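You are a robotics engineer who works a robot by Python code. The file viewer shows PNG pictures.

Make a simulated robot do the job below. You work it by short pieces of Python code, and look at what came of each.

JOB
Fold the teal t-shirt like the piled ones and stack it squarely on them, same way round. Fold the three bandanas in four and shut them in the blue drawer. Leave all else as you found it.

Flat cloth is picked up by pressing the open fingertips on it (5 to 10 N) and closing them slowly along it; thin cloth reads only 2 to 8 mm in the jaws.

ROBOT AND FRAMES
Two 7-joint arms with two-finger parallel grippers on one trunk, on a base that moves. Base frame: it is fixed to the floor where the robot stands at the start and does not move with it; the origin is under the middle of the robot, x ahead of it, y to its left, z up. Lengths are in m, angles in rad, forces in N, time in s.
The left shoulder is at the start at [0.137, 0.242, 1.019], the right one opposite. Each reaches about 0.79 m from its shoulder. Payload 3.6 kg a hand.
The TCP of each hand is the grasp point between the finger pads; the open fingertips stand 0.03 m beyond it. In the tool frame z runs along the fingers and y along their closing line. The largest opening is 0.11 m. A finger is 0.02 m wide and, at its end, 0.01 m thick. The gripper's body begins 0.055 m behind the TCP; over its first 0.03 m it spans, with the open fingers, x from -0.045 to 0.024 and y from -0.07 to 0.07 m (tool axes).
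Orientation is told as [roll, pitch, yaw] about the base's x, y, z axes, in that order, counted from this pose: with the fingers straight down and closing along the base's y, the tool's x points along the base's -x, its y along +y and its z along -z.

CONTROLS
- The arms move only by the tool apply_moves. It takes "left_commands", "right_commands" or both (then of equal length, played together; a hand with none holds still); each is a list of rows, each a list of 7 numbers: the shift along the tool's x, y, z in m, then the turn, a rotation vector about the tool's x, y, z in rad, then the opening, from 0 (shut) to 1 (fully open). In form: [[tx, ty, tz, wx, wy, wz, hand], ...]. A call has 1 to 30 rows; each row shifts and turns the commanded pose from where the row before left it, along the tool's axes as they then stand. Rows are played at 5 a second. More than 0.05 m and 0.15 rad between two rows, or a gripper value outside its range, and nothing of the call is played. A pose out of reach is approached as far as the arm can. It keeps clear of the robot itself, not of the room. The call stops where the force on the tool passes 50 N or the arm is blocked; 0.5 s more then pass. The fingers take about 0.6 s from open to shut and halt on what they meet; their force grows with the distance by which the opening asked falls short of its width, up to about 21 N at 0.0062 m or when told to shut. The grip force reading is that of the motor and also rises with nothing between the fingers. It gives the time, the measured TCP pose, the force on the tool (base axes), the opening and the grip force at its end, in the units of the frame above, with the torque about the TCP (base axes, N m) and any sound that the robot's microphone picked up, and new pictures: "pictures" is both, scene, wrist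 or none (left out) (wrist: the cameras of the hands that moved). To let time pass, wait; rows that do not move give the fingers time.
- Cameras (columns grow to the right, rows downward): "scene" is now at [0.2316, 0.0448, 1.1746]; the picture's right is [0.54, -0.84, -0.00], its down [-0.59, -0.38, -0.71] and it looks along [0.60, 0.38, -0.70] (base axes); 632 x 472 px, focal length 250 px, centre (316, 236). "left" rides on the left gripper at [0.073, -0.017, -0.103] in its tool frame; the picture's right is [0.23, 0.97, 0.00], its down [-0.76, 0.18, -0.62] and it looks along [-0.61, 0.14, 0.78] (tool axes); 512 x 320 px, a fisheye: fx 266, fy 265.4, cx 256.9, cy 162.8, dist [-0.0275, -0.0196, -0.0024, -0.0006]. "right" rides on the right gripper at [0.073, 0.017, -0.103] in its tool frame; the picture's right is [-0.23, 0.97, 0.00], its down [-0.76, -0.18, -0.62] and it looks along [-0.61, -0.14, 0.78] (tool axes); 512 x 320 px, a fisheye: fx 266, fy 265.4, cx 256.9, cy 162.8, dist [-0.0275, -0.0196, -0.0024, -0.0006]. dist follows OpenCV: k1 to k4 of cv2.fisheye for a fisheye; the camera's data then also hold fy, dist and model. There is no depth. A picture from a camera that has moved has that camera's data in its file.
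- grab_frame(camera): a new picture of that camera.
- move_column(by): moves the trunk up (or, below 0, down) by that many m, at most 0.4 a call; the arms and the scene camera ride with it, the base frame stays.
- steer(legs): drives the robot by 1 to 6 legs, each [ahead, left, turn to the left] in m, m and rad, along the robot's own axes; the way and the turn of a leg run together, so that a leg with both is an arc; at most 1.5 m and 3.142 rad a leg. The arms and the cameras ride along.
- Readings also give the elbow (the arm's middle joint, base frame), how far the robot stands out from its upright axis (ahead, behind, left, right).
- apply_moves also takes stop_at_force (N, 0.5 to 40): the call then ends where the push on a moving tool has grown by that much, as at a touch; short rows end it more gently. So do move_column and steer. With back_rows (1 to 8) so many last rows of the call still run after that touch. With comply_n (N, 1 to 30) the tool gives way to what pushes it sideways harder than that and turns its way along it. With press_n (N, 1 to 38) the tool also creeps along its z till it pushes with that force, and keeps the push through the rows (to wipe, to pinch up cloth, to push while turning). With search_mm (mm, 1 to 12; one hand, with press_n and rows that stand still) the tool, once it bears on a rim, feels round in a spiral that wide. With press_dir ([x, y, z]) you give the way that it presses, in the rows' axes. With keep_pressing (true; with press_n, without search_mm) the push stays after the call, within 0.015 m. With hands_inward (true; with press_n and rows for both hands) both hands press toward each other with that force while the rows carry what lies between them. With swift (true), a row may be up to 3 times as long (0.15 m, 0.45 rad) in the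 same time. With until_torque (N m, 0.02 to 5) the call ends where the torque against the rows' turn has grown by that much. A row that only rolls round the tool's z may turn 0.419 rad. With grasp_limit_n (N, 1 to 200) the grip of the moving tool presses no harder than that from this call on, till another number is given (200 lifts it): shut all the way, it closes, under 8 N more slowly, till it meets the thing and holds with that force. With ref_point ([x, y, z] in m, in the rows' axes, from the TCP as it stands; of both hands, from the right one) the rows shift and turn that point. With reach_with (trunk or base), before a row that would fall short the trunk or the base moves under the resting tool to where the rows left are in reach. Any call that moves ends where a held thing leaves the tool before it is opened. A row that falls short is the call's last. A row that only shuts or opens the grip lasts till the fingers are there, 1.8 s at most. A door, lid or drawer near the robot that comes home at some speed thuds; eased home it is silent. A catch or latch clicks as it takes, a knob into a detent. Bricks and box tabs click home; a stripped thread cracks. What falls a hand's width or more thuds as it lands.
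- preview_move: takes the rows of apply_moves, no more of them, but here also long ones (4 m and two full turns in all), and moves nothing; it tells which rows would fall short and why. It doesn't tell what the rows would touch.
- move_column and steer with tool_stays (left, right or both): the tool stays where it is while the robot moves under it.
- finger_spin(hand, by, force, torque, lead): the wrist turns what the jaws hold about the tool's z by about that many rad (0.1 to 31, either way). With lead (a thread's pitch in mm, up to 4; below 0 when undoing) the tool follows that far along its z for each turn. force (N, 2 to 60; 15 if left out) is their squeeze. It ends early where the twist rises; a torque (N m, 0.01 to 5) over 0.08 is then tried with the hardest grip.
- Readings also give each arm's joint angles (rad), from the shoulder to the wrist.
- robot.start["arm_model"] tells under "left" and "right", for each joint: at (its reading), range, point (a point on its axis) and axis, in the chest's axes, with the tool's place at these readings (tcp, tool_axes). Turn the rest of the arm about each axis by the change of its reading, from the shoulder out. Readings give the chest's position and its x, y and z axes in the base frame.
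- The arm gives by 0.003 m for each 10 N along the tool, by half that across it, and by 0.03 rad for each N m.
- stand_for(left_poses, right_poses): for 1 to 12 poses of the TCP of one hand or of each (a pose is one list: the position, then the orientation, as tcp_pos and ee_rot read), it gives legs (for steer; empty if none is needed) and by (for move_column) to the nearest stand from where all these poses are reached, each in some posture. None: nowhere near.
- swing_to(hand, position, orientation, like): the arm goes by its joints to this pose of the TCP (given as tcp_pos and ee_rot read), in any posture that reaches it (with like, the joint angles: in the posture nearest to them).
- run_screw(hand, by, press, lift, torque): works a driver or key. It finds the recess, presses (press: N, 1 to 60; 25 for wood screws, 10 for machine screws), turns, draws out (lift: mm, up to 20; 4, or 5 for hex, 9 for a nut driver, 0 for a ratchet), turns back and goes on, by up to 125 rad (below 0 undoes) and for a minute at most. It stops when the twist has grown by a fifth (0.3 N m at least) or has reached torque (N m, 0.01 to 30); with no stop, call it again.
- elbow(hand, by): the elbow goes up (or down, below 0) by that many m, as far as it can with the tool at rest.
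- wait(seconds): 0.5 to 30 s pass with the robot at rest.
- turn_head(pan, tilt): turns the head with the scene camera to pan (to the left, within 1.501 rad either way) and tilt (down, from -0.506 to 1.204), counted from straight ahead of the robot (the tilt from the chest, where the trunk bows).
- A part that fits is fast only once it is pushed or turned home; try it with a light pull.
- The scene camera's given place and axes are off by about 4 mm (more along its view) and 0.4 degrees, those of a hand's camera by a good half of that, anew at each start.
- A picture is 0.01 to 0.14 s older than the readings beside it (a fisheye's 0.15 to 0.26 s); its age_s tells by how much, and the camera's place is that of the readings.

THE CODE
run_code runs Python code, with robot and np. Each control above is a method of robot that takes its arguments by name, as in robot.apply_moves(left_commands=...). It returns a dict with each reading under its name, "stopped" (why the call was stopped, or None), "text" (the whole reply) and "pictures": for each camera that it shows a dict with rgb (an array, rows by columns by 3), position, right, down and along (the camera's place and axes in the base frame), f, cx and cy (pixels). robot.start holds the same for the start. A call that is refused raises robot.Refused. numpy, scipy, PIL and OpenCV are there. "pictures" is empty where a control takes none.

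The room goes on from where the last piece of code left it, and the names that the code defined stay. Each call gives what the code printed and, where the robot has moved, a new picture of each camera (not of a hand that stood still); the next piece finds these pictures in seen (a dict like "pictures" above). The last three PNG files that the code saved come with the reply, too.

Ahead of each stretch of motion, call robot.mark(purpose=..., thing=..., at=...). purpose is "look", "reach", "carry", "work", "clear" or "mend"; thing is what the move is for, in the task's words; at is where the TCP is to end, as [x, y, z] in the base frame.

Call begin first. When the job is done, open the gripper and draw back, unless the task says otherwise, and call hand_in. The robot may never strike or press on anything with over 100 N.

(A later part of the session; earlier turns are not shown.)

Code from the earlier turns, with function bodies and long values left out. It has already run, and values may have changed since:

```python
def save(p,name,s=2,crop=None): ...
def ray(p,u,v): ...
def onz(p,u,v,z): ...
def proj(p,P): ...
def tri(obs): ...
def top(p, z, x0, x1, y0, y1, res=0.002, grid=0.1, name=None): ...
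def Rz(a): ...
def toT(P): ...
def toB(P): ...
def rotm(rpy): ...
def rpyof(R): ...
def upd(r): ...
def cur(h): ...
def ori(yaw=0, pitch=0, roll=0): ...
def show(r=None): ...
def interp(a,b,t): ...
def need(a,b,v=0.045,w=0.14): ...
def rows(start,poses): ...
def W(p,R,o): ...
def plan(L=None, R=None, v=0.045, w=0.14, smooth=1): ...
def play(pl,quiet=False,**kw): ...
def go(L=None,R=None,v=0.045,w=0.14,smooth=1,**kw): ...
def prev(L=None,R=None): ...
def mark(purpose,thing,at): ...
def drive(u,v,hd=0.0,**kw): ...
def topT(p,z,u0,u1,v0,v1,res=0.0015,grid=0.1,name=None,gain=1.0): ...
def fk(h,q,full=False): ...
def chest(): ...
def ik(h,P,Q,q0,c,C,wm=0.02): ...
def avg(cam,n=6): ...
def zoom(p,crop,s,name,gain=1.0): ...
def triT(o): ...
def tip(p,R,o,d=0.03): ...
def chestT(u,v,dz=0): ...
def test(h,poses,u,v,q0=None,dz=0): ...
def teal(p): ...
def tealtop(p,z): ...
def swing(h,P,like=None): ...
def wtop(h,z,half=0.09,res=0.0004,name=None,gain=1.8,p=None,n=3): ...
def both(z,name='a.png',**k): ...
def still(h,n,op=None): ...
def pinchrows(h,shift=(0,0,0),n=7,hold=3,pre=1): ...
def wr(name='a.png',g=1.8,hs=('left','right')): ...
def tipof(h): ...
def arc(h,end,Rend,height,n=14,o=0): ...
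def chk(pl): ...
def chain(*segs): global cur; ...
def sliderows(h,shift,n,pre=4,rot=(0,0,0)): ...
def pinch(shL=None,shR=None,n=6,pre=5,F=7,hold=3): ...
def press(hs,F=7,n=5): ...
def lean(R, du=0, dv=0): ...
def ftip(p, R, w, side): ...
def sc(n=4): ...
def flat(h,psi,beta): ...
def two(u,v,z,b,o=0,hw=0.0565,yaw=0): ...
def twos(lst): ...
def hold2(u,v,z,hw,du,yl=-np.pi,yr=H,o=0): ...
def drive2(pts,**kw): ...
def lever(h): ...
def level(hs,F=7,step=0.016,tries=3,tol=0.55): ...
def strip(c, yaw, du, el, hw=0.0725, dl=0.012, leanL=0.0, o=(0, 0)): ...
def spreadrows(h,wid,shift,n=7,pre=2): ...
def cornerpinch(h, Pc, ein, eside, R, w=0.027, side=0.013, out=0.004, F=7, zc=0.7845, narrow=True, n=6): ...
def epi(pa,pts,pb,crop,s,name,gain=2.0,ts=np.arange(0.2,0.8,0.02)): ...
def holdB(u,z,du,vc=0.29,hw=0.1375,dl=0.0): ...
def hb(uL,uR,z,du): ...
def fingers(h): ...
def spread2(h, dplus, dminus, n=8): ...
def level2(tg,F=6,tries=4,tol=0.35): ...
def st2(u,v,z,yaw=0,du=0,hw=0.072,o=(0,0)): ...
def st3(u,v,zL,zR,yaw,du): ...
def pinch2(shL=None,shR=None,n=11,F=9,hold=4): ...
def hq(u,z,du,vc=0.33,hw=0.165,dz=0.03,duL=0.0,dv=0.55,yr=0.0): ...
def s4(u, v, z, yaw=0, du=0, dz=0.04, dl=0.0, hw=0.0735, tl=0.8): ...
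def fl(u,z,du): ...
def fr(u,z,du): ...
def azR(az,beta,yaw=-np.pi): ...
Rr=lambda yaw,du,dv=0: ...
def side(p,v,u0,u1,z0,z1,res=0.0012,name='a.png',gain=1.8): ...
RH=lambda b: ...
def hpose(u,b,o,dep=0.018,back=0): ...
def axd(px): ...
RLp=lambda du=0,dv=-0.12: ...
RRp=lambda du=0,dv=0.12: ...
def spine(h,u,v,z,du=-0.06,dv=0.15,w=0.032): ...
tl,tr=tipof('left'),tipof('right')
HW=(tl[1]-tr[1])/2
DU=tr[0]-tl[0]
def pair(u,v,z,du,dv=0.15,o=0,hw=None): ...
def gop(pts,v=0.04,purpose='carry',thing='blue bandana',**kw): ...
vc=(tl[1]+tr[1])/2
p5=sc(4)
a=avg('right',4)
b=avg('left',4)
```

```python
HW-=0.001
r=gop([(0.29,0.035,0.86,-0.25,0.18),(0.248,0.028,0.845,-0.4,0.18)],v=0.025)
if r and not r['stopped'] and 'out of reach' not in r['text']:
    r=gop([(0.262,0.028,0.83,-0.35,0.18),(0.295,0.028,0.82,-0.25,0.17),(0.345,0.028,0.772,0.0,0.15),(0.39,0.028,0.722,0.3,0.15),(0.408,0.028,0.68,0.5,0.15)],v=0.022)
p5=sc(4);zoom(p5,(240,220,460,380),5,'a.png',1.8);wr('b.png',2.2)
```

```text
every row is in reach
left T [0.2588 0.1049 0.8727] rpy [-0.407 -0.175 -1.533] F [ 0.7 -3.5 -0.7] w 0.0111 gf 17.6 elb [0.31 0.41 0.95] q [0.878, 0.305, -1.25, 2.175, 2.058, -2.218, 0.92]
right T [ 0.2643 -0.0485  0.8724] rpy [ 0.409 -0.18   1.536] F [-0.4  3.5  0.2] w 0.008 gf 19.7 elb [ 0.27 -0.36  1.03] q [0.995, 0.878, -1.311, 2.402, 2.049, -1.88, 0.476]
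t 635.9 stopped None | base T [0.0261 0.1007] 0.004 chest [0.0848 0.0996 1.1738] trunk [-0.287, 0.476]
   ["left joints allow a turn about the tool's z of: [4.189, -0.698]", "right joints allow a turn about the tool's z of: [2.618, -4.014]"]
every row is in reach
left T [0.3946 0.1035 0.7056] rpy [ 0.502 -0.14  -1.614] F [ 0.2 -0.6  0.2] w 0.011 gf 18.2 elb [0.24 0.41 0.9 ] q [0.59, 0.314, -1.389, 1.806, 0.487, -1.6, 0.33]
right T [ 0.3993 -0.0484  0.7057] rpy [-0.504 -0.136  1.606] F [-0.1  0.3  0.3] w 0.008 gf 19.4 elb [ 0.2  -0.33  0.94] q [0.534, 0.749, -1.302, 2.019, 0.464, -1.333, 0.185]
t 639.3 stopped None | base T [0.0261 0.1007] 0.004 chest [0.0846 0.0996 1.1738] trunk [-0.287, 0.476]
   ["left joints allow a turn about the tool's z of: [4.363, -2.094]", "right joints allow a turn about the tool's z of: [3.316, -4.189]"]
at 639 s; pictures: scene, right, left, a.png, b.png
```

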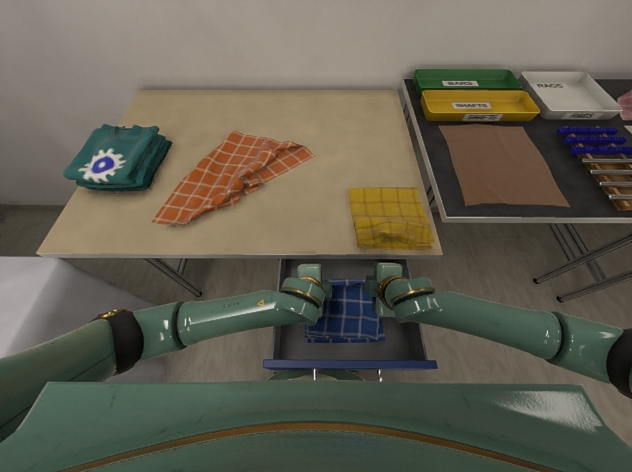

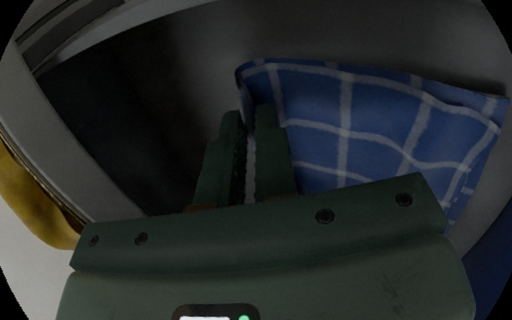

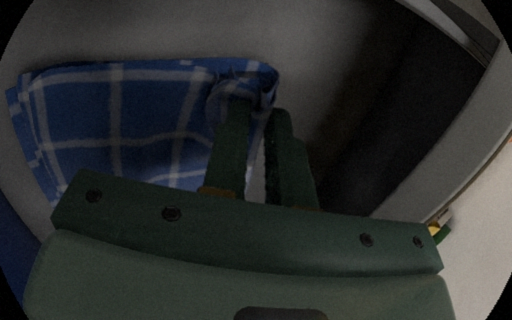

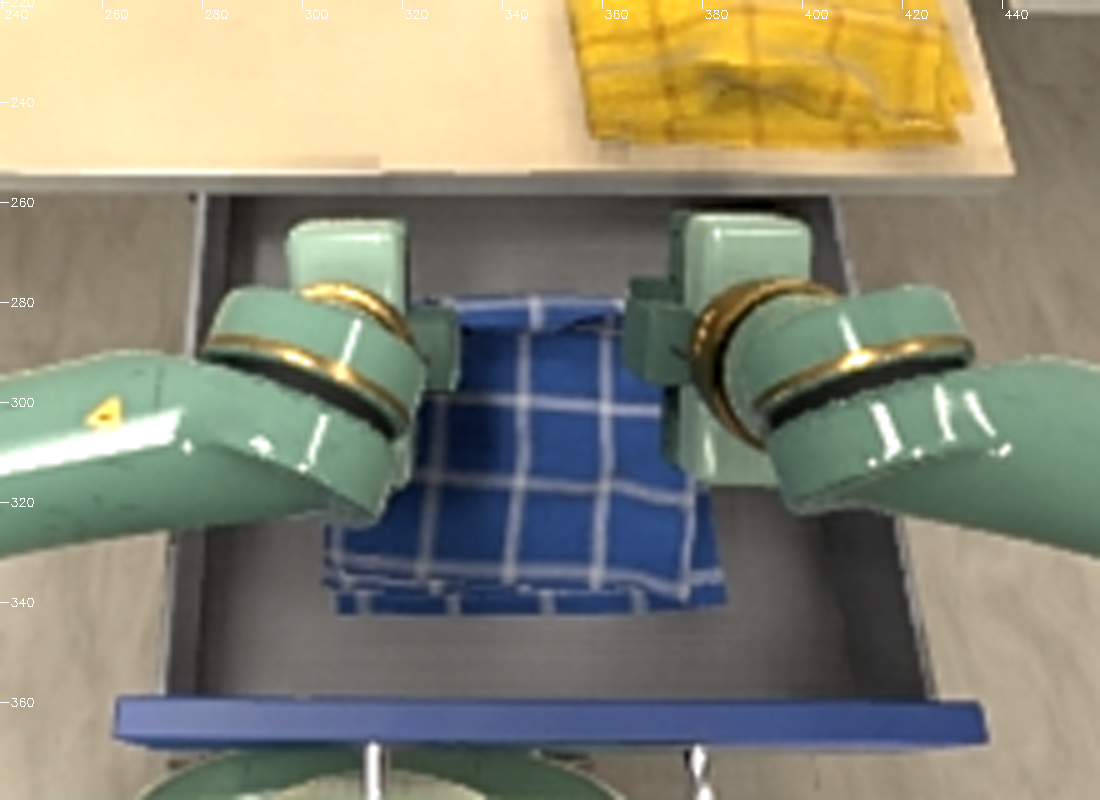

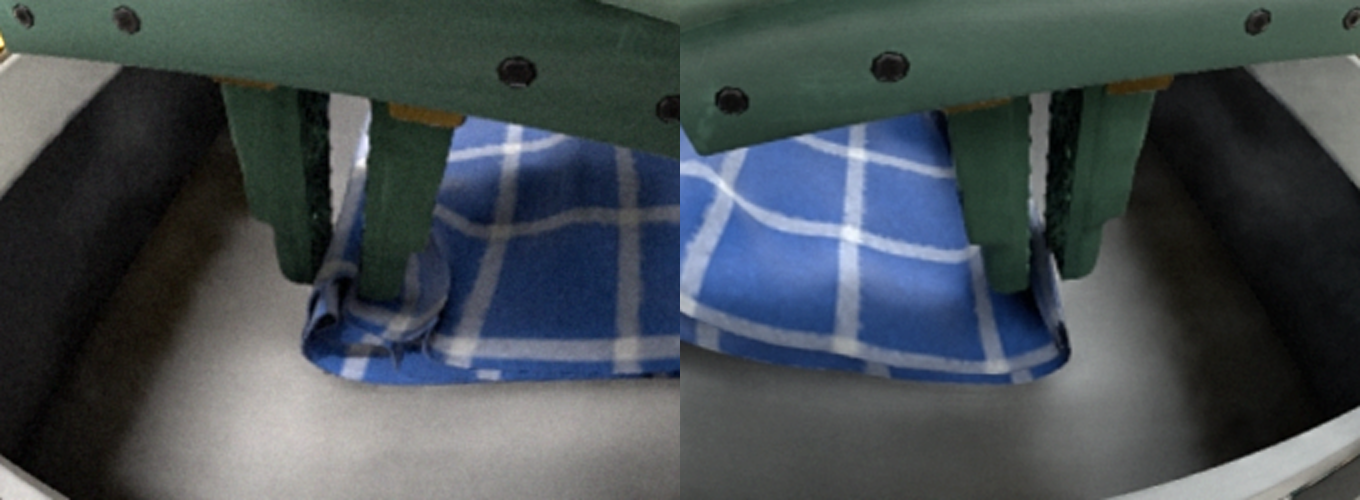

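```python
o=0.028/0.11
a=pair(0.411,0.028,0.671,0.5,0.15,0);b=pair(0.413,0.028,0.675,0.5,0.15,o);c=pair(0.395,0.028,0.72,0.35,0.15,o);d=pair(0.40,0.028,0.80,0.15,0.15,o);e=pair(0.47,0.05,0.86,0.1,0.15,0.29)
pl=chain(([a[0]],[a[1]],0.01),([b[0]],[b[1]],0.002),([c[0],d[0],e[0]],[c[1],d[1],e[1]],0.035))
if chk(pl):
    mark('clear','blue bandana',e[1][0]);play(pl)
p5=sc(6);zoom(p5,(240,220,460,380),5,'a.png',1.8);topT(p5,0.668,0.18,0.56,-0.16,0.22,0.0005,0.05,'b.png',1.8)
```

```text
every row is in reach
left T [0.4676 0.1249 0.8888] rpy [ 0.101 -0.15  -1.579] F [ 0.1  0.2 -0.3] w 0.0309 gf 0.1 elb [0.33 0.39 0.96] q [0.942, 0.243, -0.969, 1.869, 1.707, -2.368, 0.508]
right T [ 0.4719 -0.0247  0.8891] rpy [-0.1   -0.146  1.575] F [-0.1  0.   0. ] w 0.0308 gf 0.1 elb [ 0.33 -0.31  1.03] q [1.119, 0.649, -1.15, 2.009, 1.742, -1.965, 0.279]
t 642.3 stopped None | base T [0.026  0.1007] 0.004 chest [0.085  0.0998 1.1737] trunk [-0.287, 0.476]
   ["left joints allow a turn about the tool's z of: [3.665, -2.443]", "right joints allow a turn about the tool's z of: [2.793, -3.316]"]
at 642 s; pictures: scene, right, left, a.png, b.png
```

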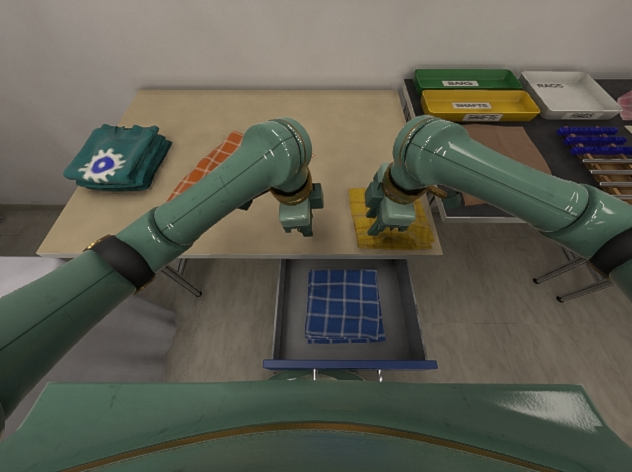

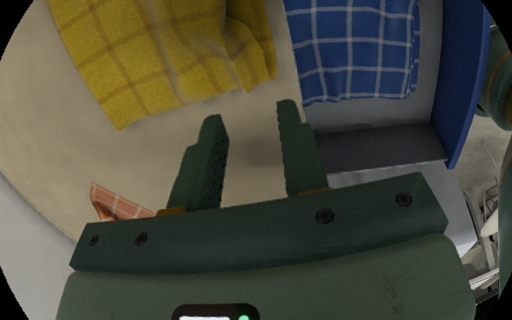

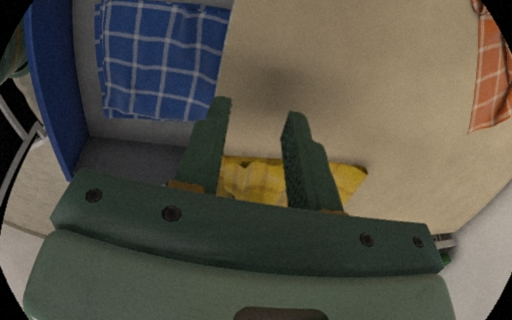

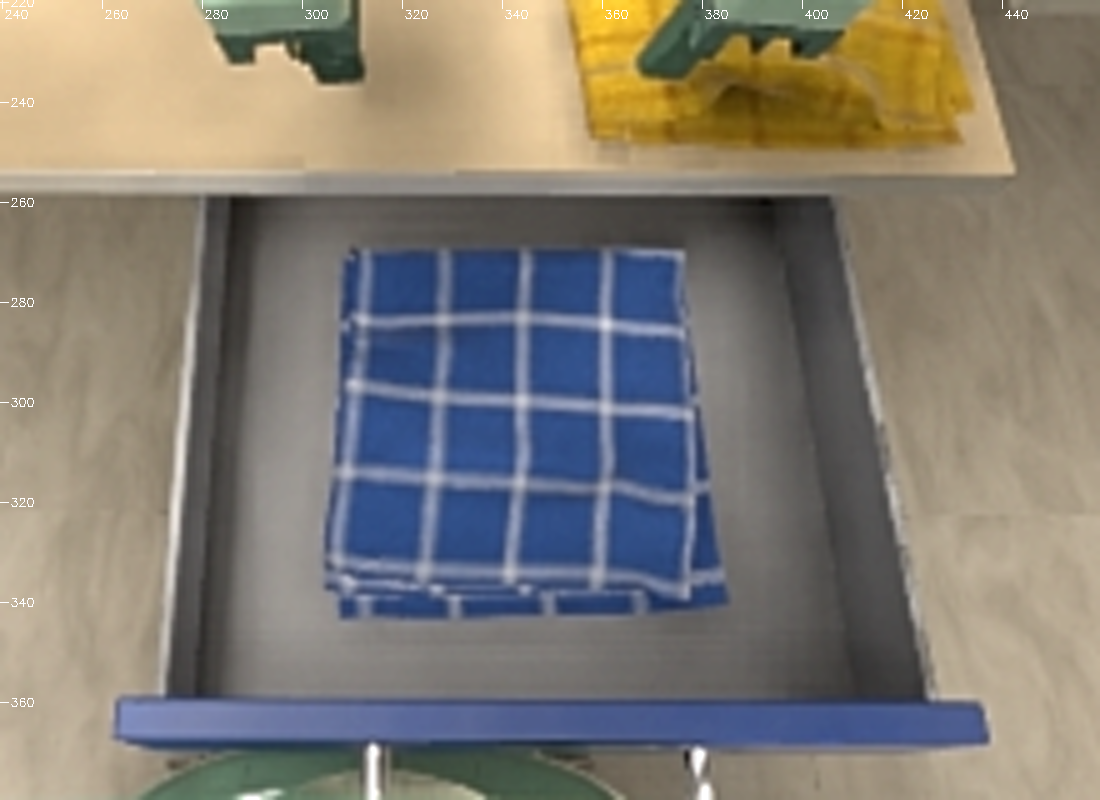

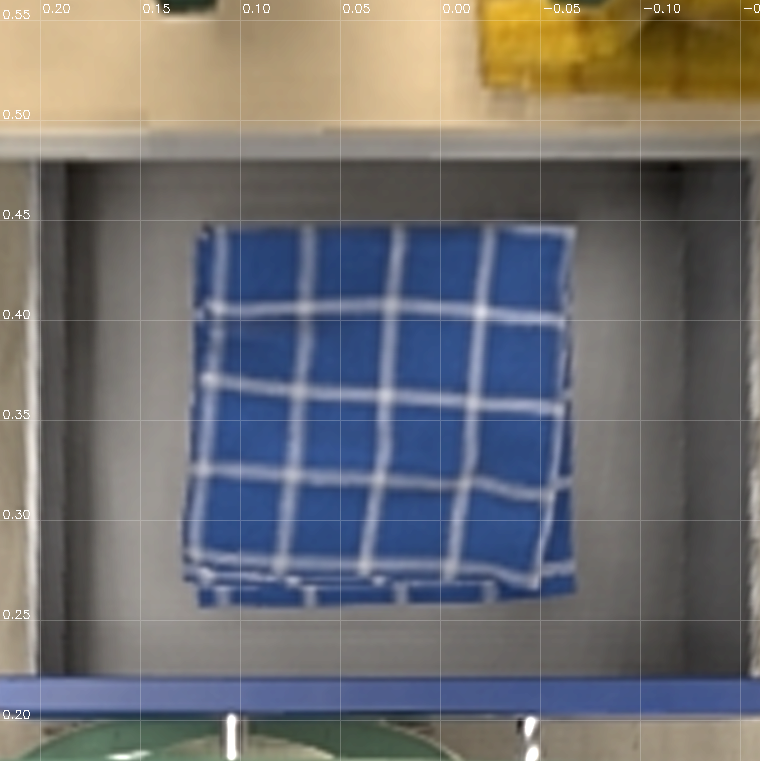

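```python
HW=0.073
a=pair(0.595,-0.088+0.155,0.85,0.05,0.15,0.29)
mark('reach','yellow bandana',[0.6,-0.16,0.88])
go([a[0]],[a[1]],quiet=True)
drive(0.025,-0.055)
both(0.786,half=0.09);wr('b.png')
```

```text
left T [ 0.5908 -0.0131  0.8793] rpy [ 0.052 -0.148 -1.575] F [ 0.5 -0.2 -0.1] w 0.0309 gf 0.1 elb [0.36 0.19 1.  ] q [1.073, 0.089, -0.778, 1.272, 1.525, -2.196, -0.031]
right T [ 0.5951 -0.1686  0.8804] rpy [-0.052 -0.154  1.573] F [-0.1  0.   0.1] w 0.0308 gf 0.0 elb [ 0.37 -0.39  1.04] q [1.229, 0.377, -1.08, 1.358, 1.735, -1.92, -0.126]
t 645.6 stopped None | base T [ 0.0245 -0.0548] -0.005 chest [ 0.0831 -0.0557  1.1734] trunk [-0.287, 0.476]
at 646 s; pictures: scene, right, left, a.png, b.png
```

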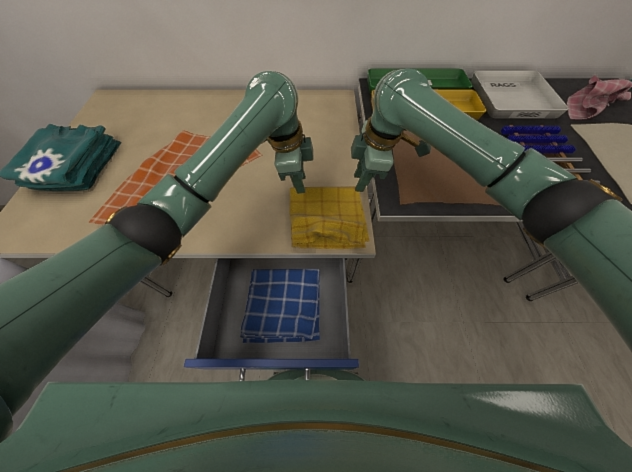

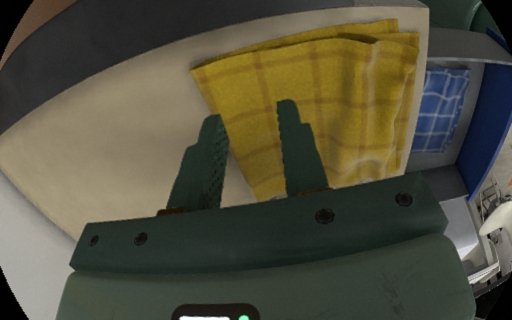

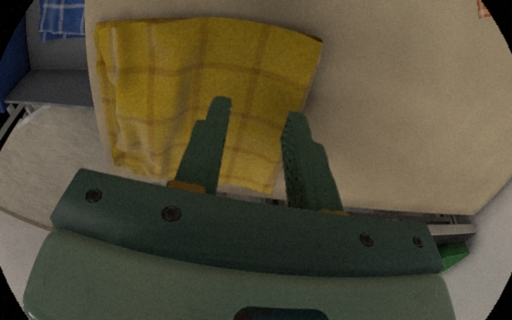

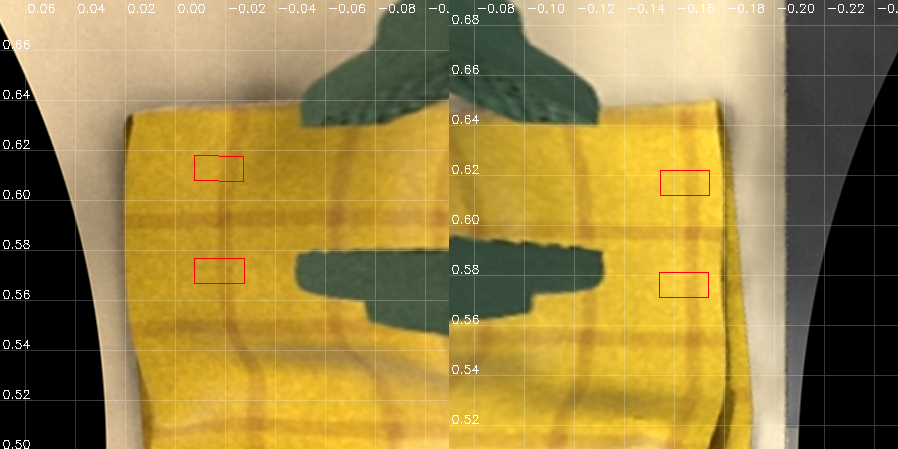

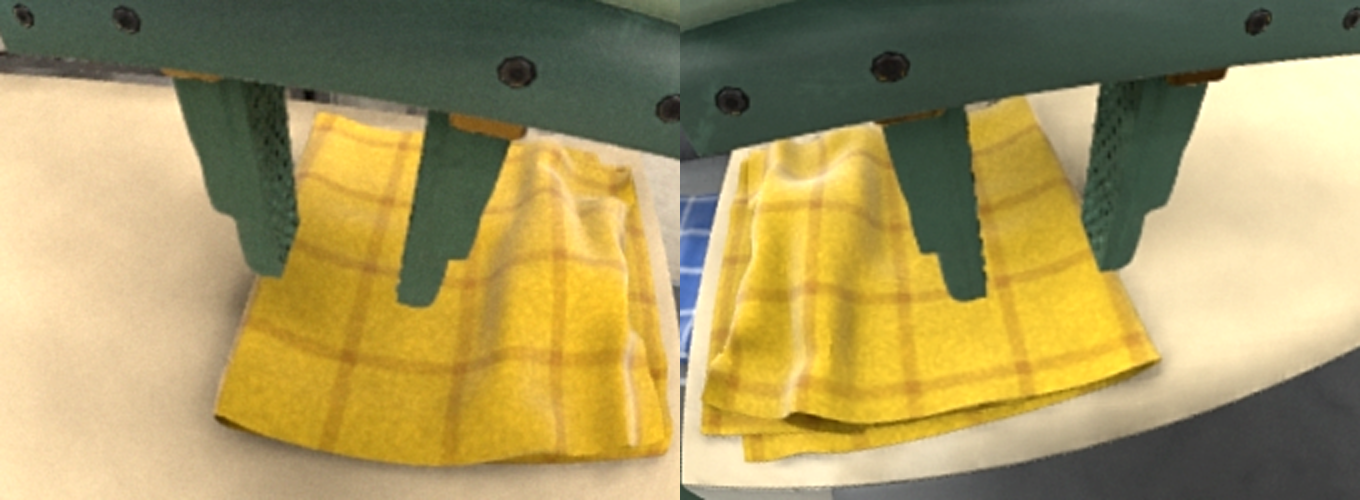

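```python
w=0.03
Lp=[spine('left',0.638,-0.009,0.812,w=w),spine('left',0.638,-0.009,0.786,w=w)]
Rp=[spine('right',0.646,-0.152,0.812,w=w),spine('right',0.646,-0.152,0.7845,w=w)]
pl=chain((Lp[:1],Rp[:1],0.03),(Lp[1:],Rp[1:],0.012))
if chk(pl) and 'short' not in prev([spine('left',0.638,-0.009,0.778)],[spine('right',0.646,-0.152,0.778)])['text']:
    mark('reach','yellow bandana',Rp[-1][0]);play(pl,quiet=True)
    wr('b.png')
    mark('work','yellow bandana',cur('right')[0]+[-0.011,0,0])
    r=pinch((-0.011,0,0),(-0.011,0,0),n=7,pre=5,F=5,hold=4);wr('a.png')
```

```text
every row is in reach
every row is in reach
left T [ 0.6174 -0.0063  0.813 ] rpy [-0.054 -0.152 -1.572] F [ 0.3 -1.9  4.2] w 0.0035 gf 20.9 elb [0.37 0.16 1.01] q [1.133, -0.024, -0.763, 0.798, 1.379, -1.925, -0.408]
right T [ 0.625  -0.1545  0.8153] rpy [ 0.061 -0.161  1.57 ] F [-1.3  2.7  5.5] w 0.0024 gf 21.2 elb [ 0.38 -0.32  1.03] q [1.23, 0.147, -1.058, 0.833, 1.658, -1.801, -0.456]
t 651.3 stopped None | base T [ 0.0245 -0.0548] -0.005 chest [ 0.0821 -0.0564  1.1736] trunk [-0.287, 0.476]
   ["left joints allow a turn about the tool's z of: [2.618, -3.491]", "right joints allow a turn about the tool's z of: [3.491, -2.443]"]
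at 651 s; pictures: scene, right, left, b.png, a.png
```

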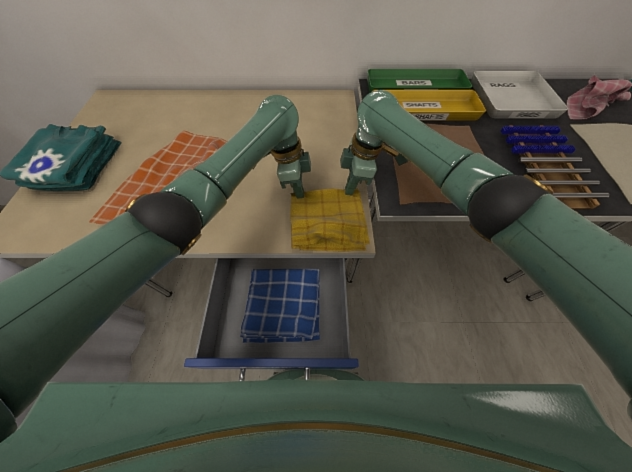

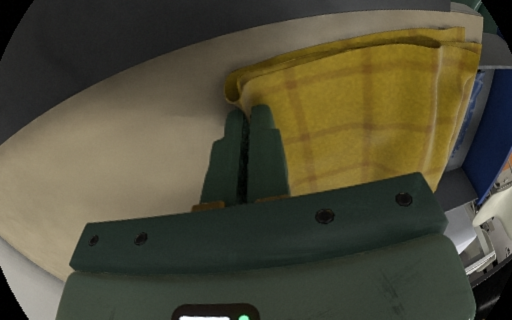

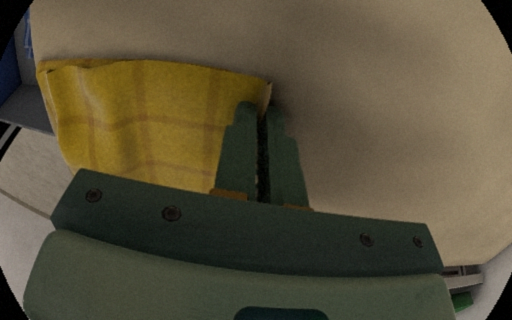

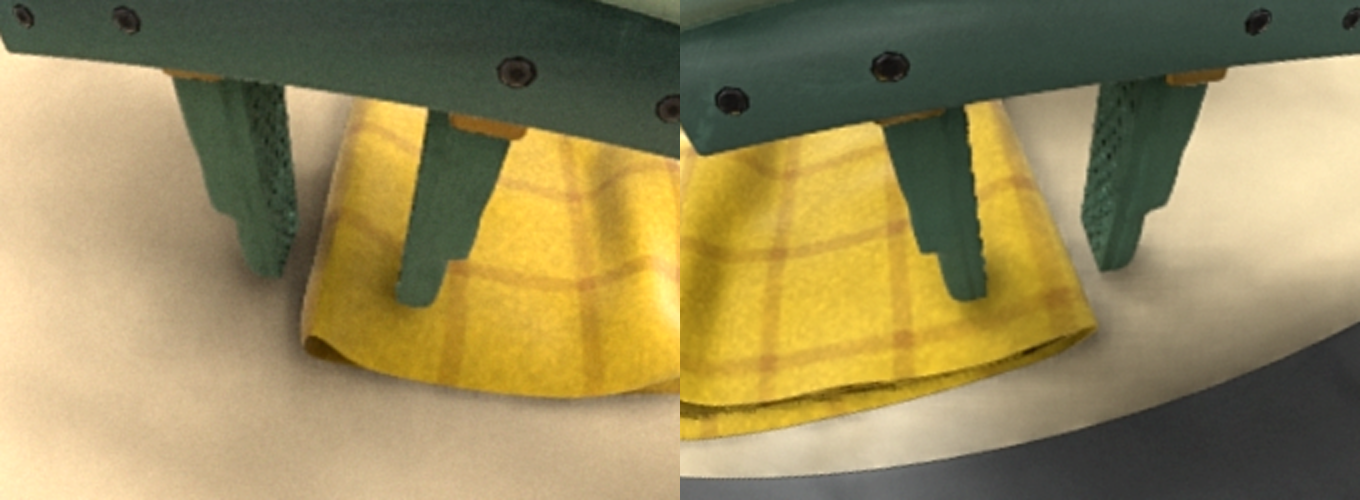

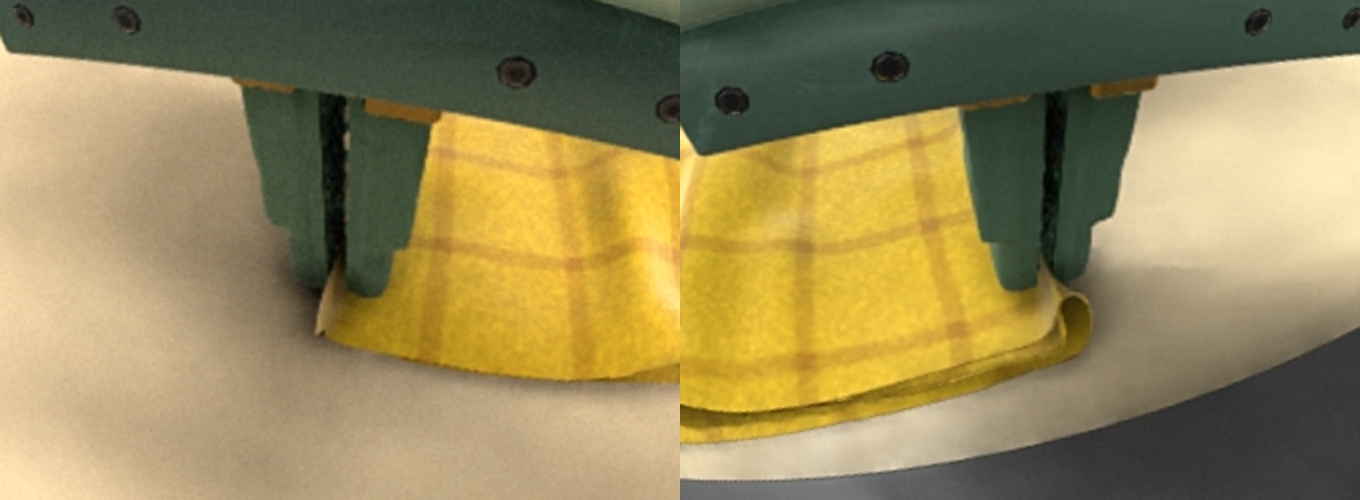

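```python
a=avg('right',6);b=avg('left',6)
zoom(a,(205,50,315,135),10,'a.png',2.0);zoom(b,(210,55,320,140),10,'b.png',2.2);print(tipof('left'),tipof('right'),lever('right'),lever('left'))
```

```text
[ 0.6158 -0.0109  0.7834] [ 0.6232 -0.1497  0.7857] (-1.036771238605576, array([-0.009,  1.   ,  0.   ])) (-2.742256285575778, array([-0.0094, -1.    ,  0.    ]))
at 651 s; pictures: a.png, b.png
```

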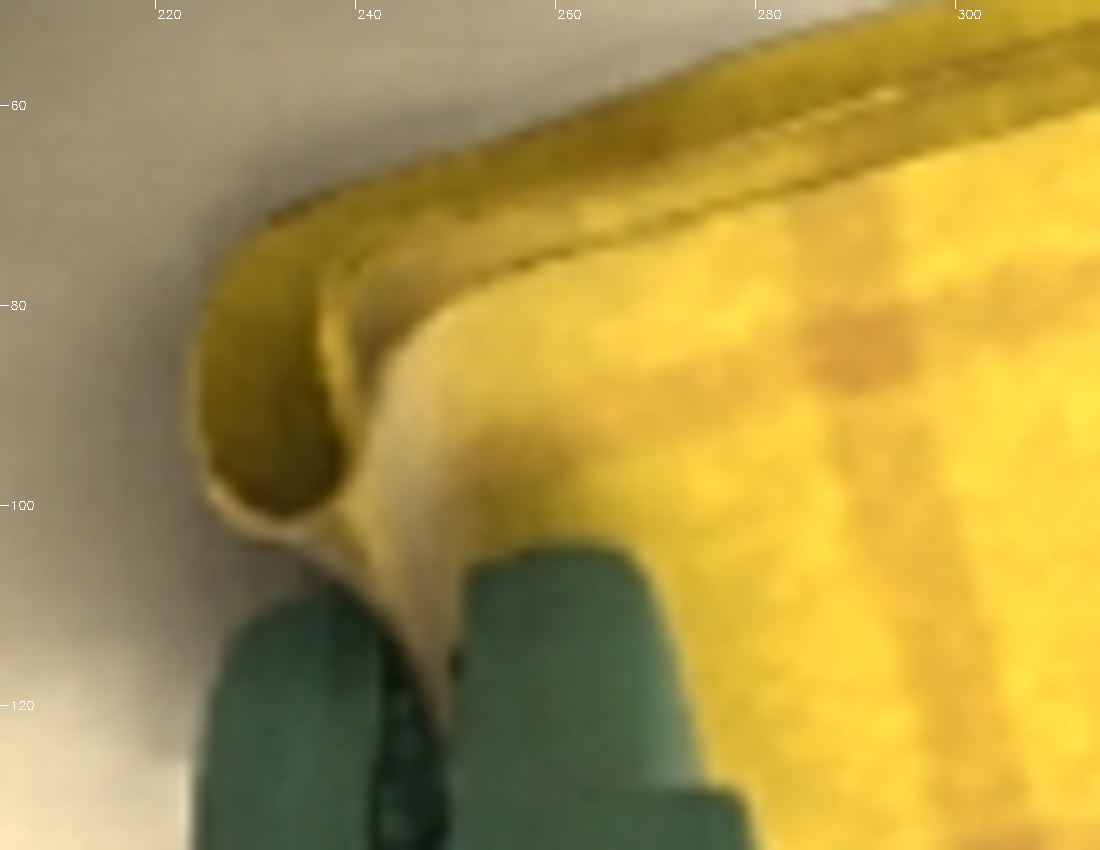

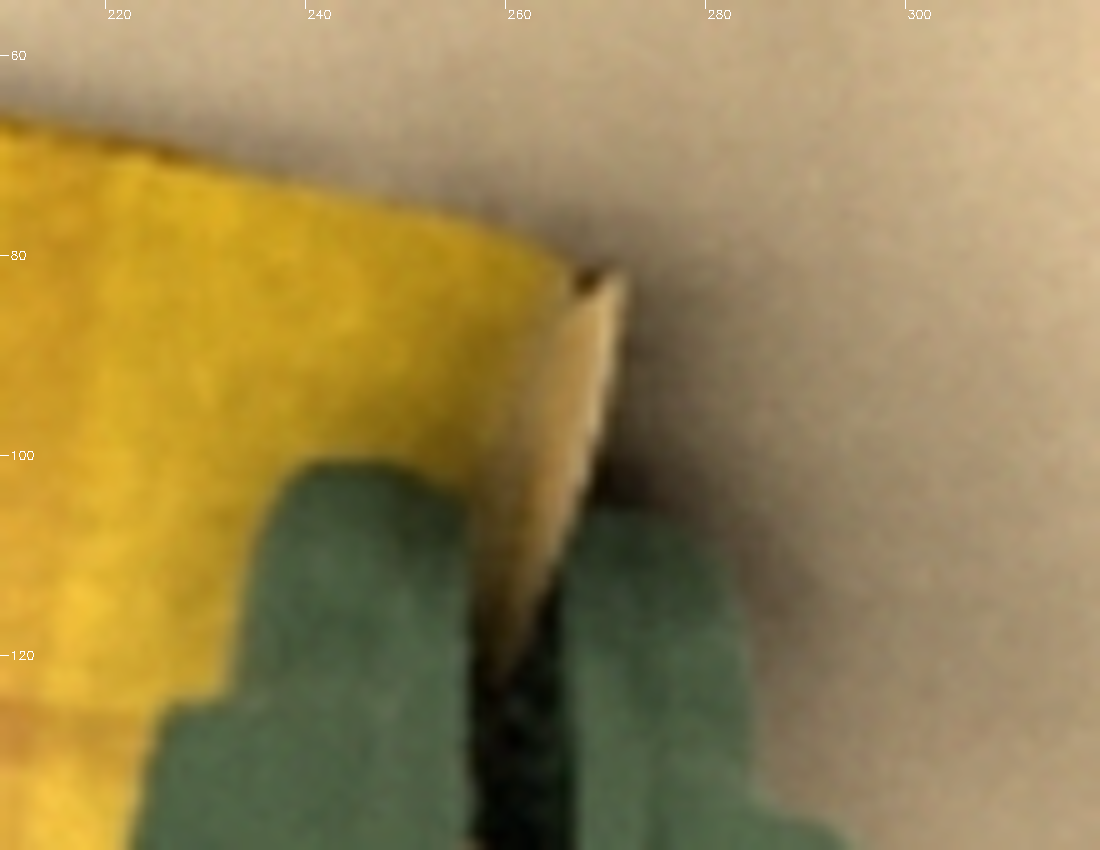

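```python
w=0.036
mark('mend','yellow bandana',spine('right',0.641,-0.150,0.781,du=-0.08,w=w)[0])
t=tipof('right')
play(chain((None,[tip(t+[0.003,0,0.002],RRp(-0.06,0.15),0.008/0.11)],0.003),(None,[spine('right',0.642,-0.150,0.7865,du=-0.08,w=w)],0.004),(None,[spine('right',0.642,-0.150,0.781,du=-0.08,w=w)],0.004)),quiet=True)
press(['right'],6,5);print(lever('right')[0],fingers('right'));wr('a.png')
```

```text
{'right': (array([ 0.6281, -0.1521,  0.7823]), 6.0)}
-1.418661343697295 (array([ 0.6055, -0.1521,  0.784 ]), array([ 0.6507, -0.1521,  0.7806]))
at 654 s; pictures: scene, right, a.png
```

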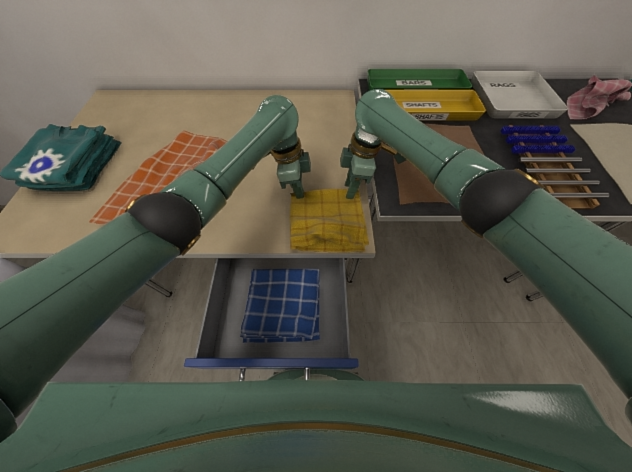

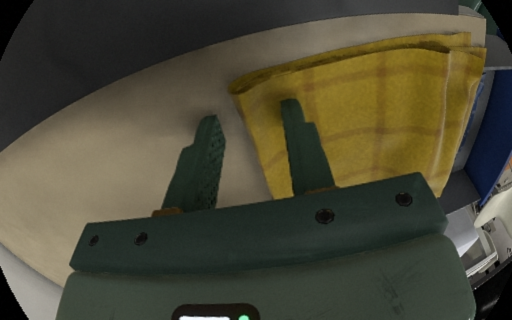

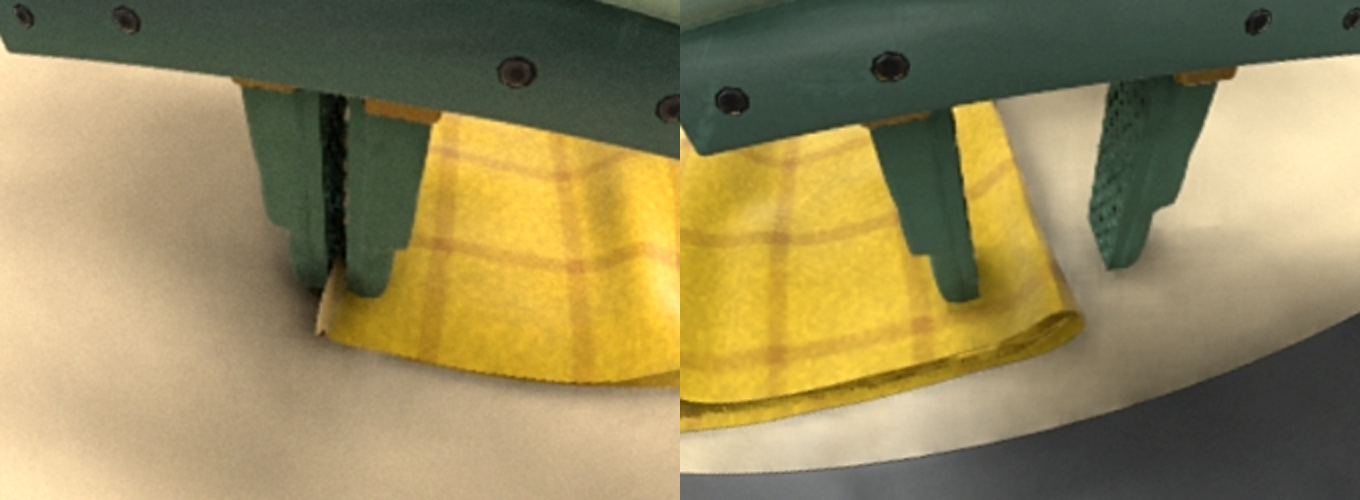

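```python
level2({'right':-0.2},F=6,tries=2,tol=0.5)
r=pinch(None,(-0.015,0,0),n=8,pre=0,F=6,hold=4);wr('a.png');print(tipof('right'))
```

```text
levers {'right': -1.42} {'right': 6.0}
levers {'right': 0.57} {'right': 5.3}
levers {'right': -0.49} {'right': 6.2}
left T [ 0.617  -0.0066  0.813 ] rpy [-0.054 -0.152 -1.572] F [ 0.5 -1.6  4.7] w 0.0035 gf 21.0 elb [0.37 0.16 1.01] q [1.131, -0.023, -0.763, 0.805, 1.379, -1.929, -0.403]
right T [ 0.6152 -0.1547  0.8121] rpy [ 0.061 -0.138  1.564] F [0.9 1.4 6.6] w 0.0045 gf 3.0 elb [ 0.38 -0.33  1.03] q [1.21, 0.171, -1.07, 0.908, 1.651, -1.822, -0.391]
t 658.1 stopped None | base T [ 0.0245 -0.0548] -0.005 chest [ 0.0822 -0.0564  1.1737] trunk [-0.287, 0.476]
   ["right joints allow a turn about the tool's z of: [3.316, -2.618]"]
[ 0.6134 -0.1506  0.7824]
at 658 s; pictures: scene, right, a.png
```

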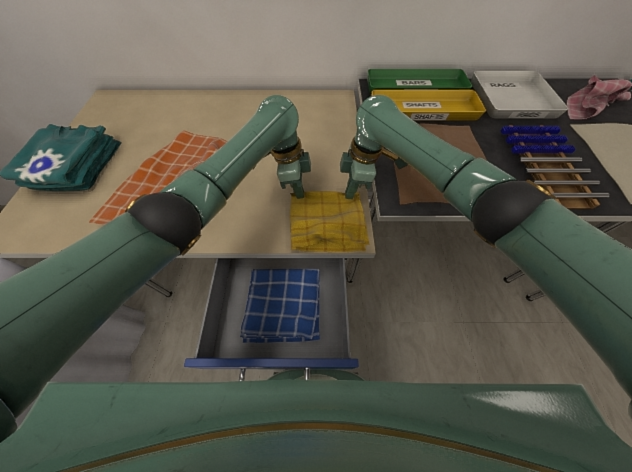

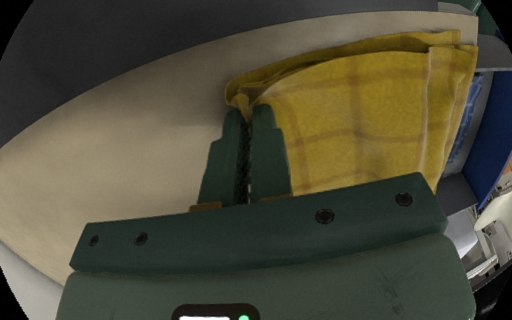

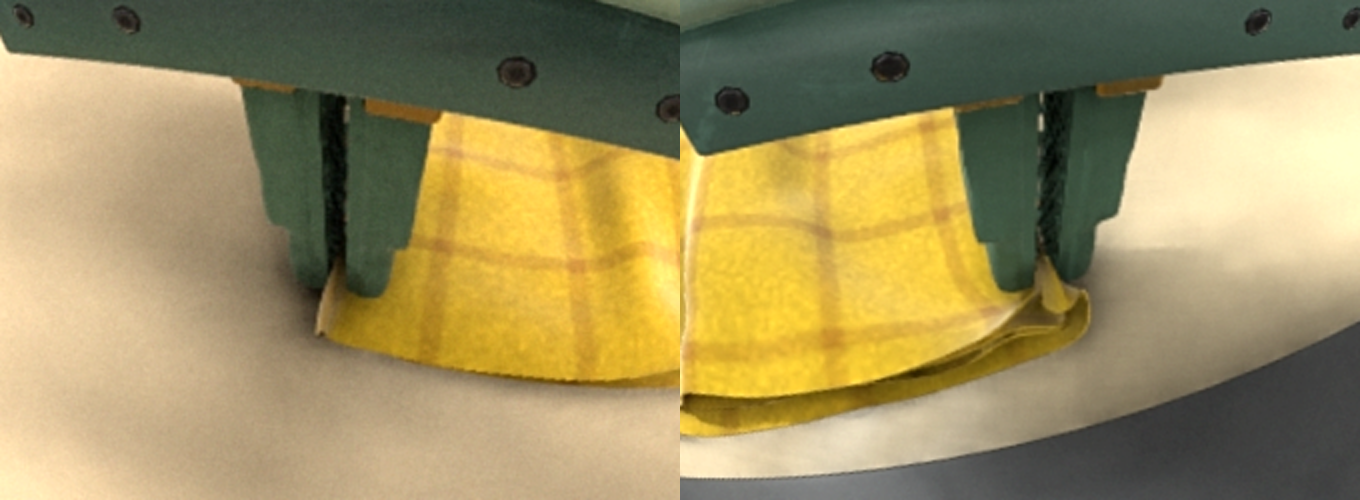

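```python
tl,tr=tipof('left'),tipof('right');HW=(tl[1]-tr[1])/2-0.001;DU=tr[0]-tl[0];vc=(tl[1]+tr[1])/2;print(HW,DU,vc)
r=gop([(tl[0]-0.001,vc,0.789,-0.05),(tl[0]-0.006,vc,0.815,-0.02)],v=0.006,thing='yellow bandana');wr('a.png')
```

```text
0.06876456527518195 -0.001972163876114319 -0.08085241848402368
every row is in reach
left T [ 0.6103 -0.0074  0.8418] rpy [-0.026 -0.15  -1.567] F [ 0.2 -0.1 -0.2] w 0.0032 gf 20.8 elb [0.37 0.17 1.01] q [1.107, 0.023, -0.752, 0.991, 1.443, -2.059, -0.25]
right T [ 0.6077 -0.1561  0.8416] rpy [ 0.023 -0.15   1.568] F [-0.4 -0.2  0. ] w 0.0027 gf 21.4 elb [ 0.38 -0.35  1.03] q [1.21, 0.253, -1.068, 1.107, 1.695, -1.883, -0.262]
t 659.9 stopped None | base T [ 0.0245 -0.0548] -0.005 chest [ 0.083  -0.0566  1.1737] trunk [-0.287, 0.476]
   ["left joints allow a turn about the tool's z of: [2.618, -3.316]", "right joints allow a turn about the tool's z of: [3.316, -2.618]"]
at 660 s; pictures: scene, right, left, a.png
```

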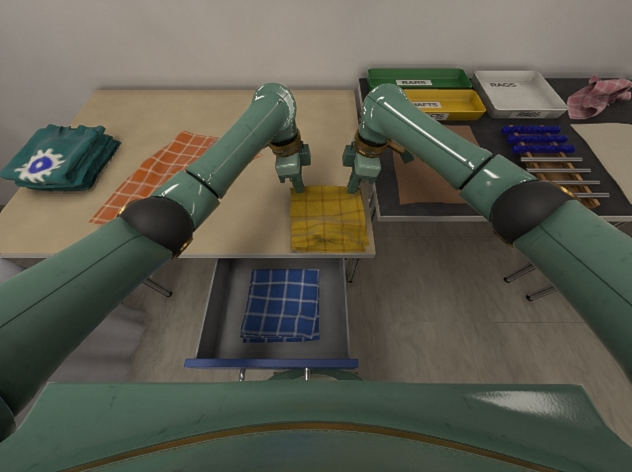

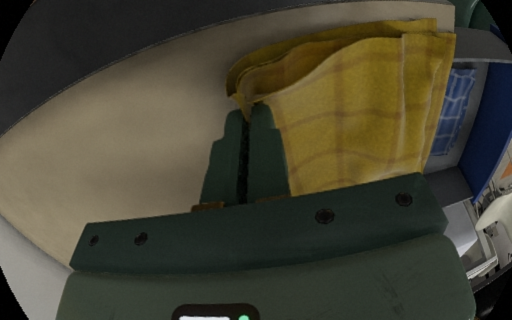

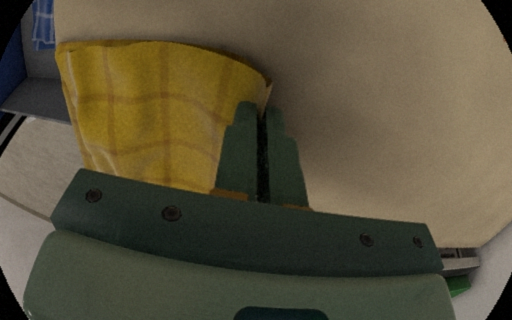

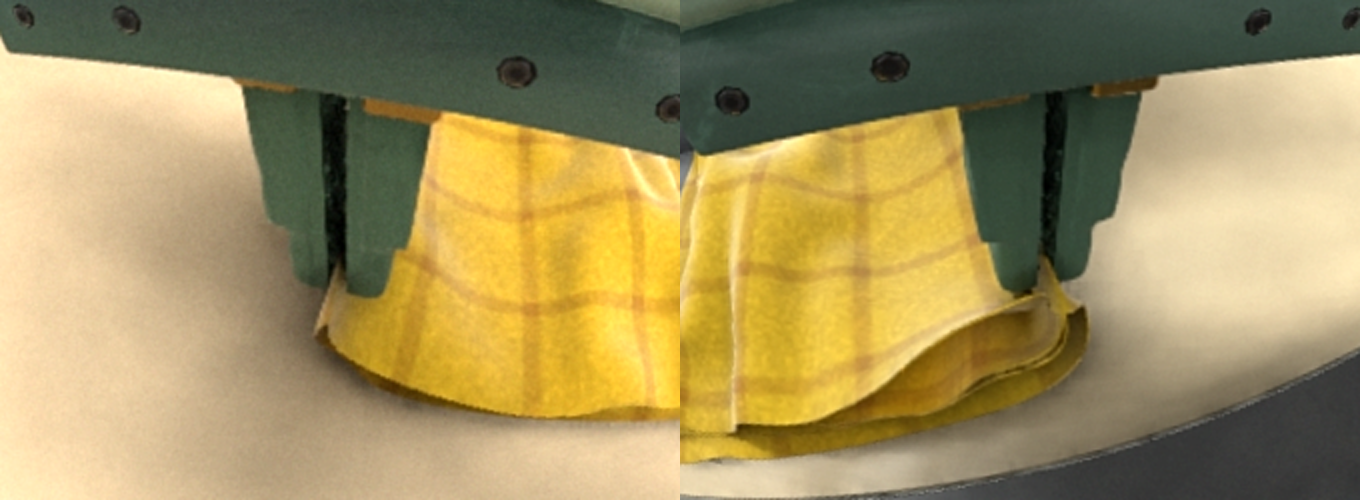

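```python
r=gop([(0.585,vc,0.865,0.03),(0.545,vc,0.925,0.1),(0.49,vc+0.015,0.975,0.08),(0.41,-0.01,0.965,-0.02,0.17),(0.335,0.015,0.895,-0.15,0.19)],v=0.03,thing='yellow bandana')
p5=sc(4);zoom(p5,(170,200,400,380),5,'a.png',1.5);wr('b.png',2.0)
```

```text
every row is in reach
left T [0.3378 0.089  0.9244] rpy [-0.148 -0.188 -1.553] F [ 0.2 -2.1 -0.4] w 0.0032 gf 21.3 elb [0.28 0.38 1.01] q [0.922, 0.759, -0.93, 2.388, 2.192, -2.279, 0.682]
right T [ 0.3371 -0.0595  0.9244] rpy [ 0.152 -0.196  1.556] F [-0.1  1.8  0.2] w 0.0027 gf 20.8 elb [ 0.38 -0.38  1.05] q [1.29, 0.349, -1.372, 2.149, 2.0, -1.962, 0.799]
t 663.2 stopped None | base T [ 0.0245 -0.0548] -0.005 chest [ 0.0828 -0.0562  1.1736] trunk [-0.287, 0.476]
   ["left joints allow a turn about the tool's z of: [4.014, -2.618]", "right joints allow a turn about the tool's z of: [2.443, -4.189]"]
at 665 s; pictures: scene, right, left, a.png, b.png
```

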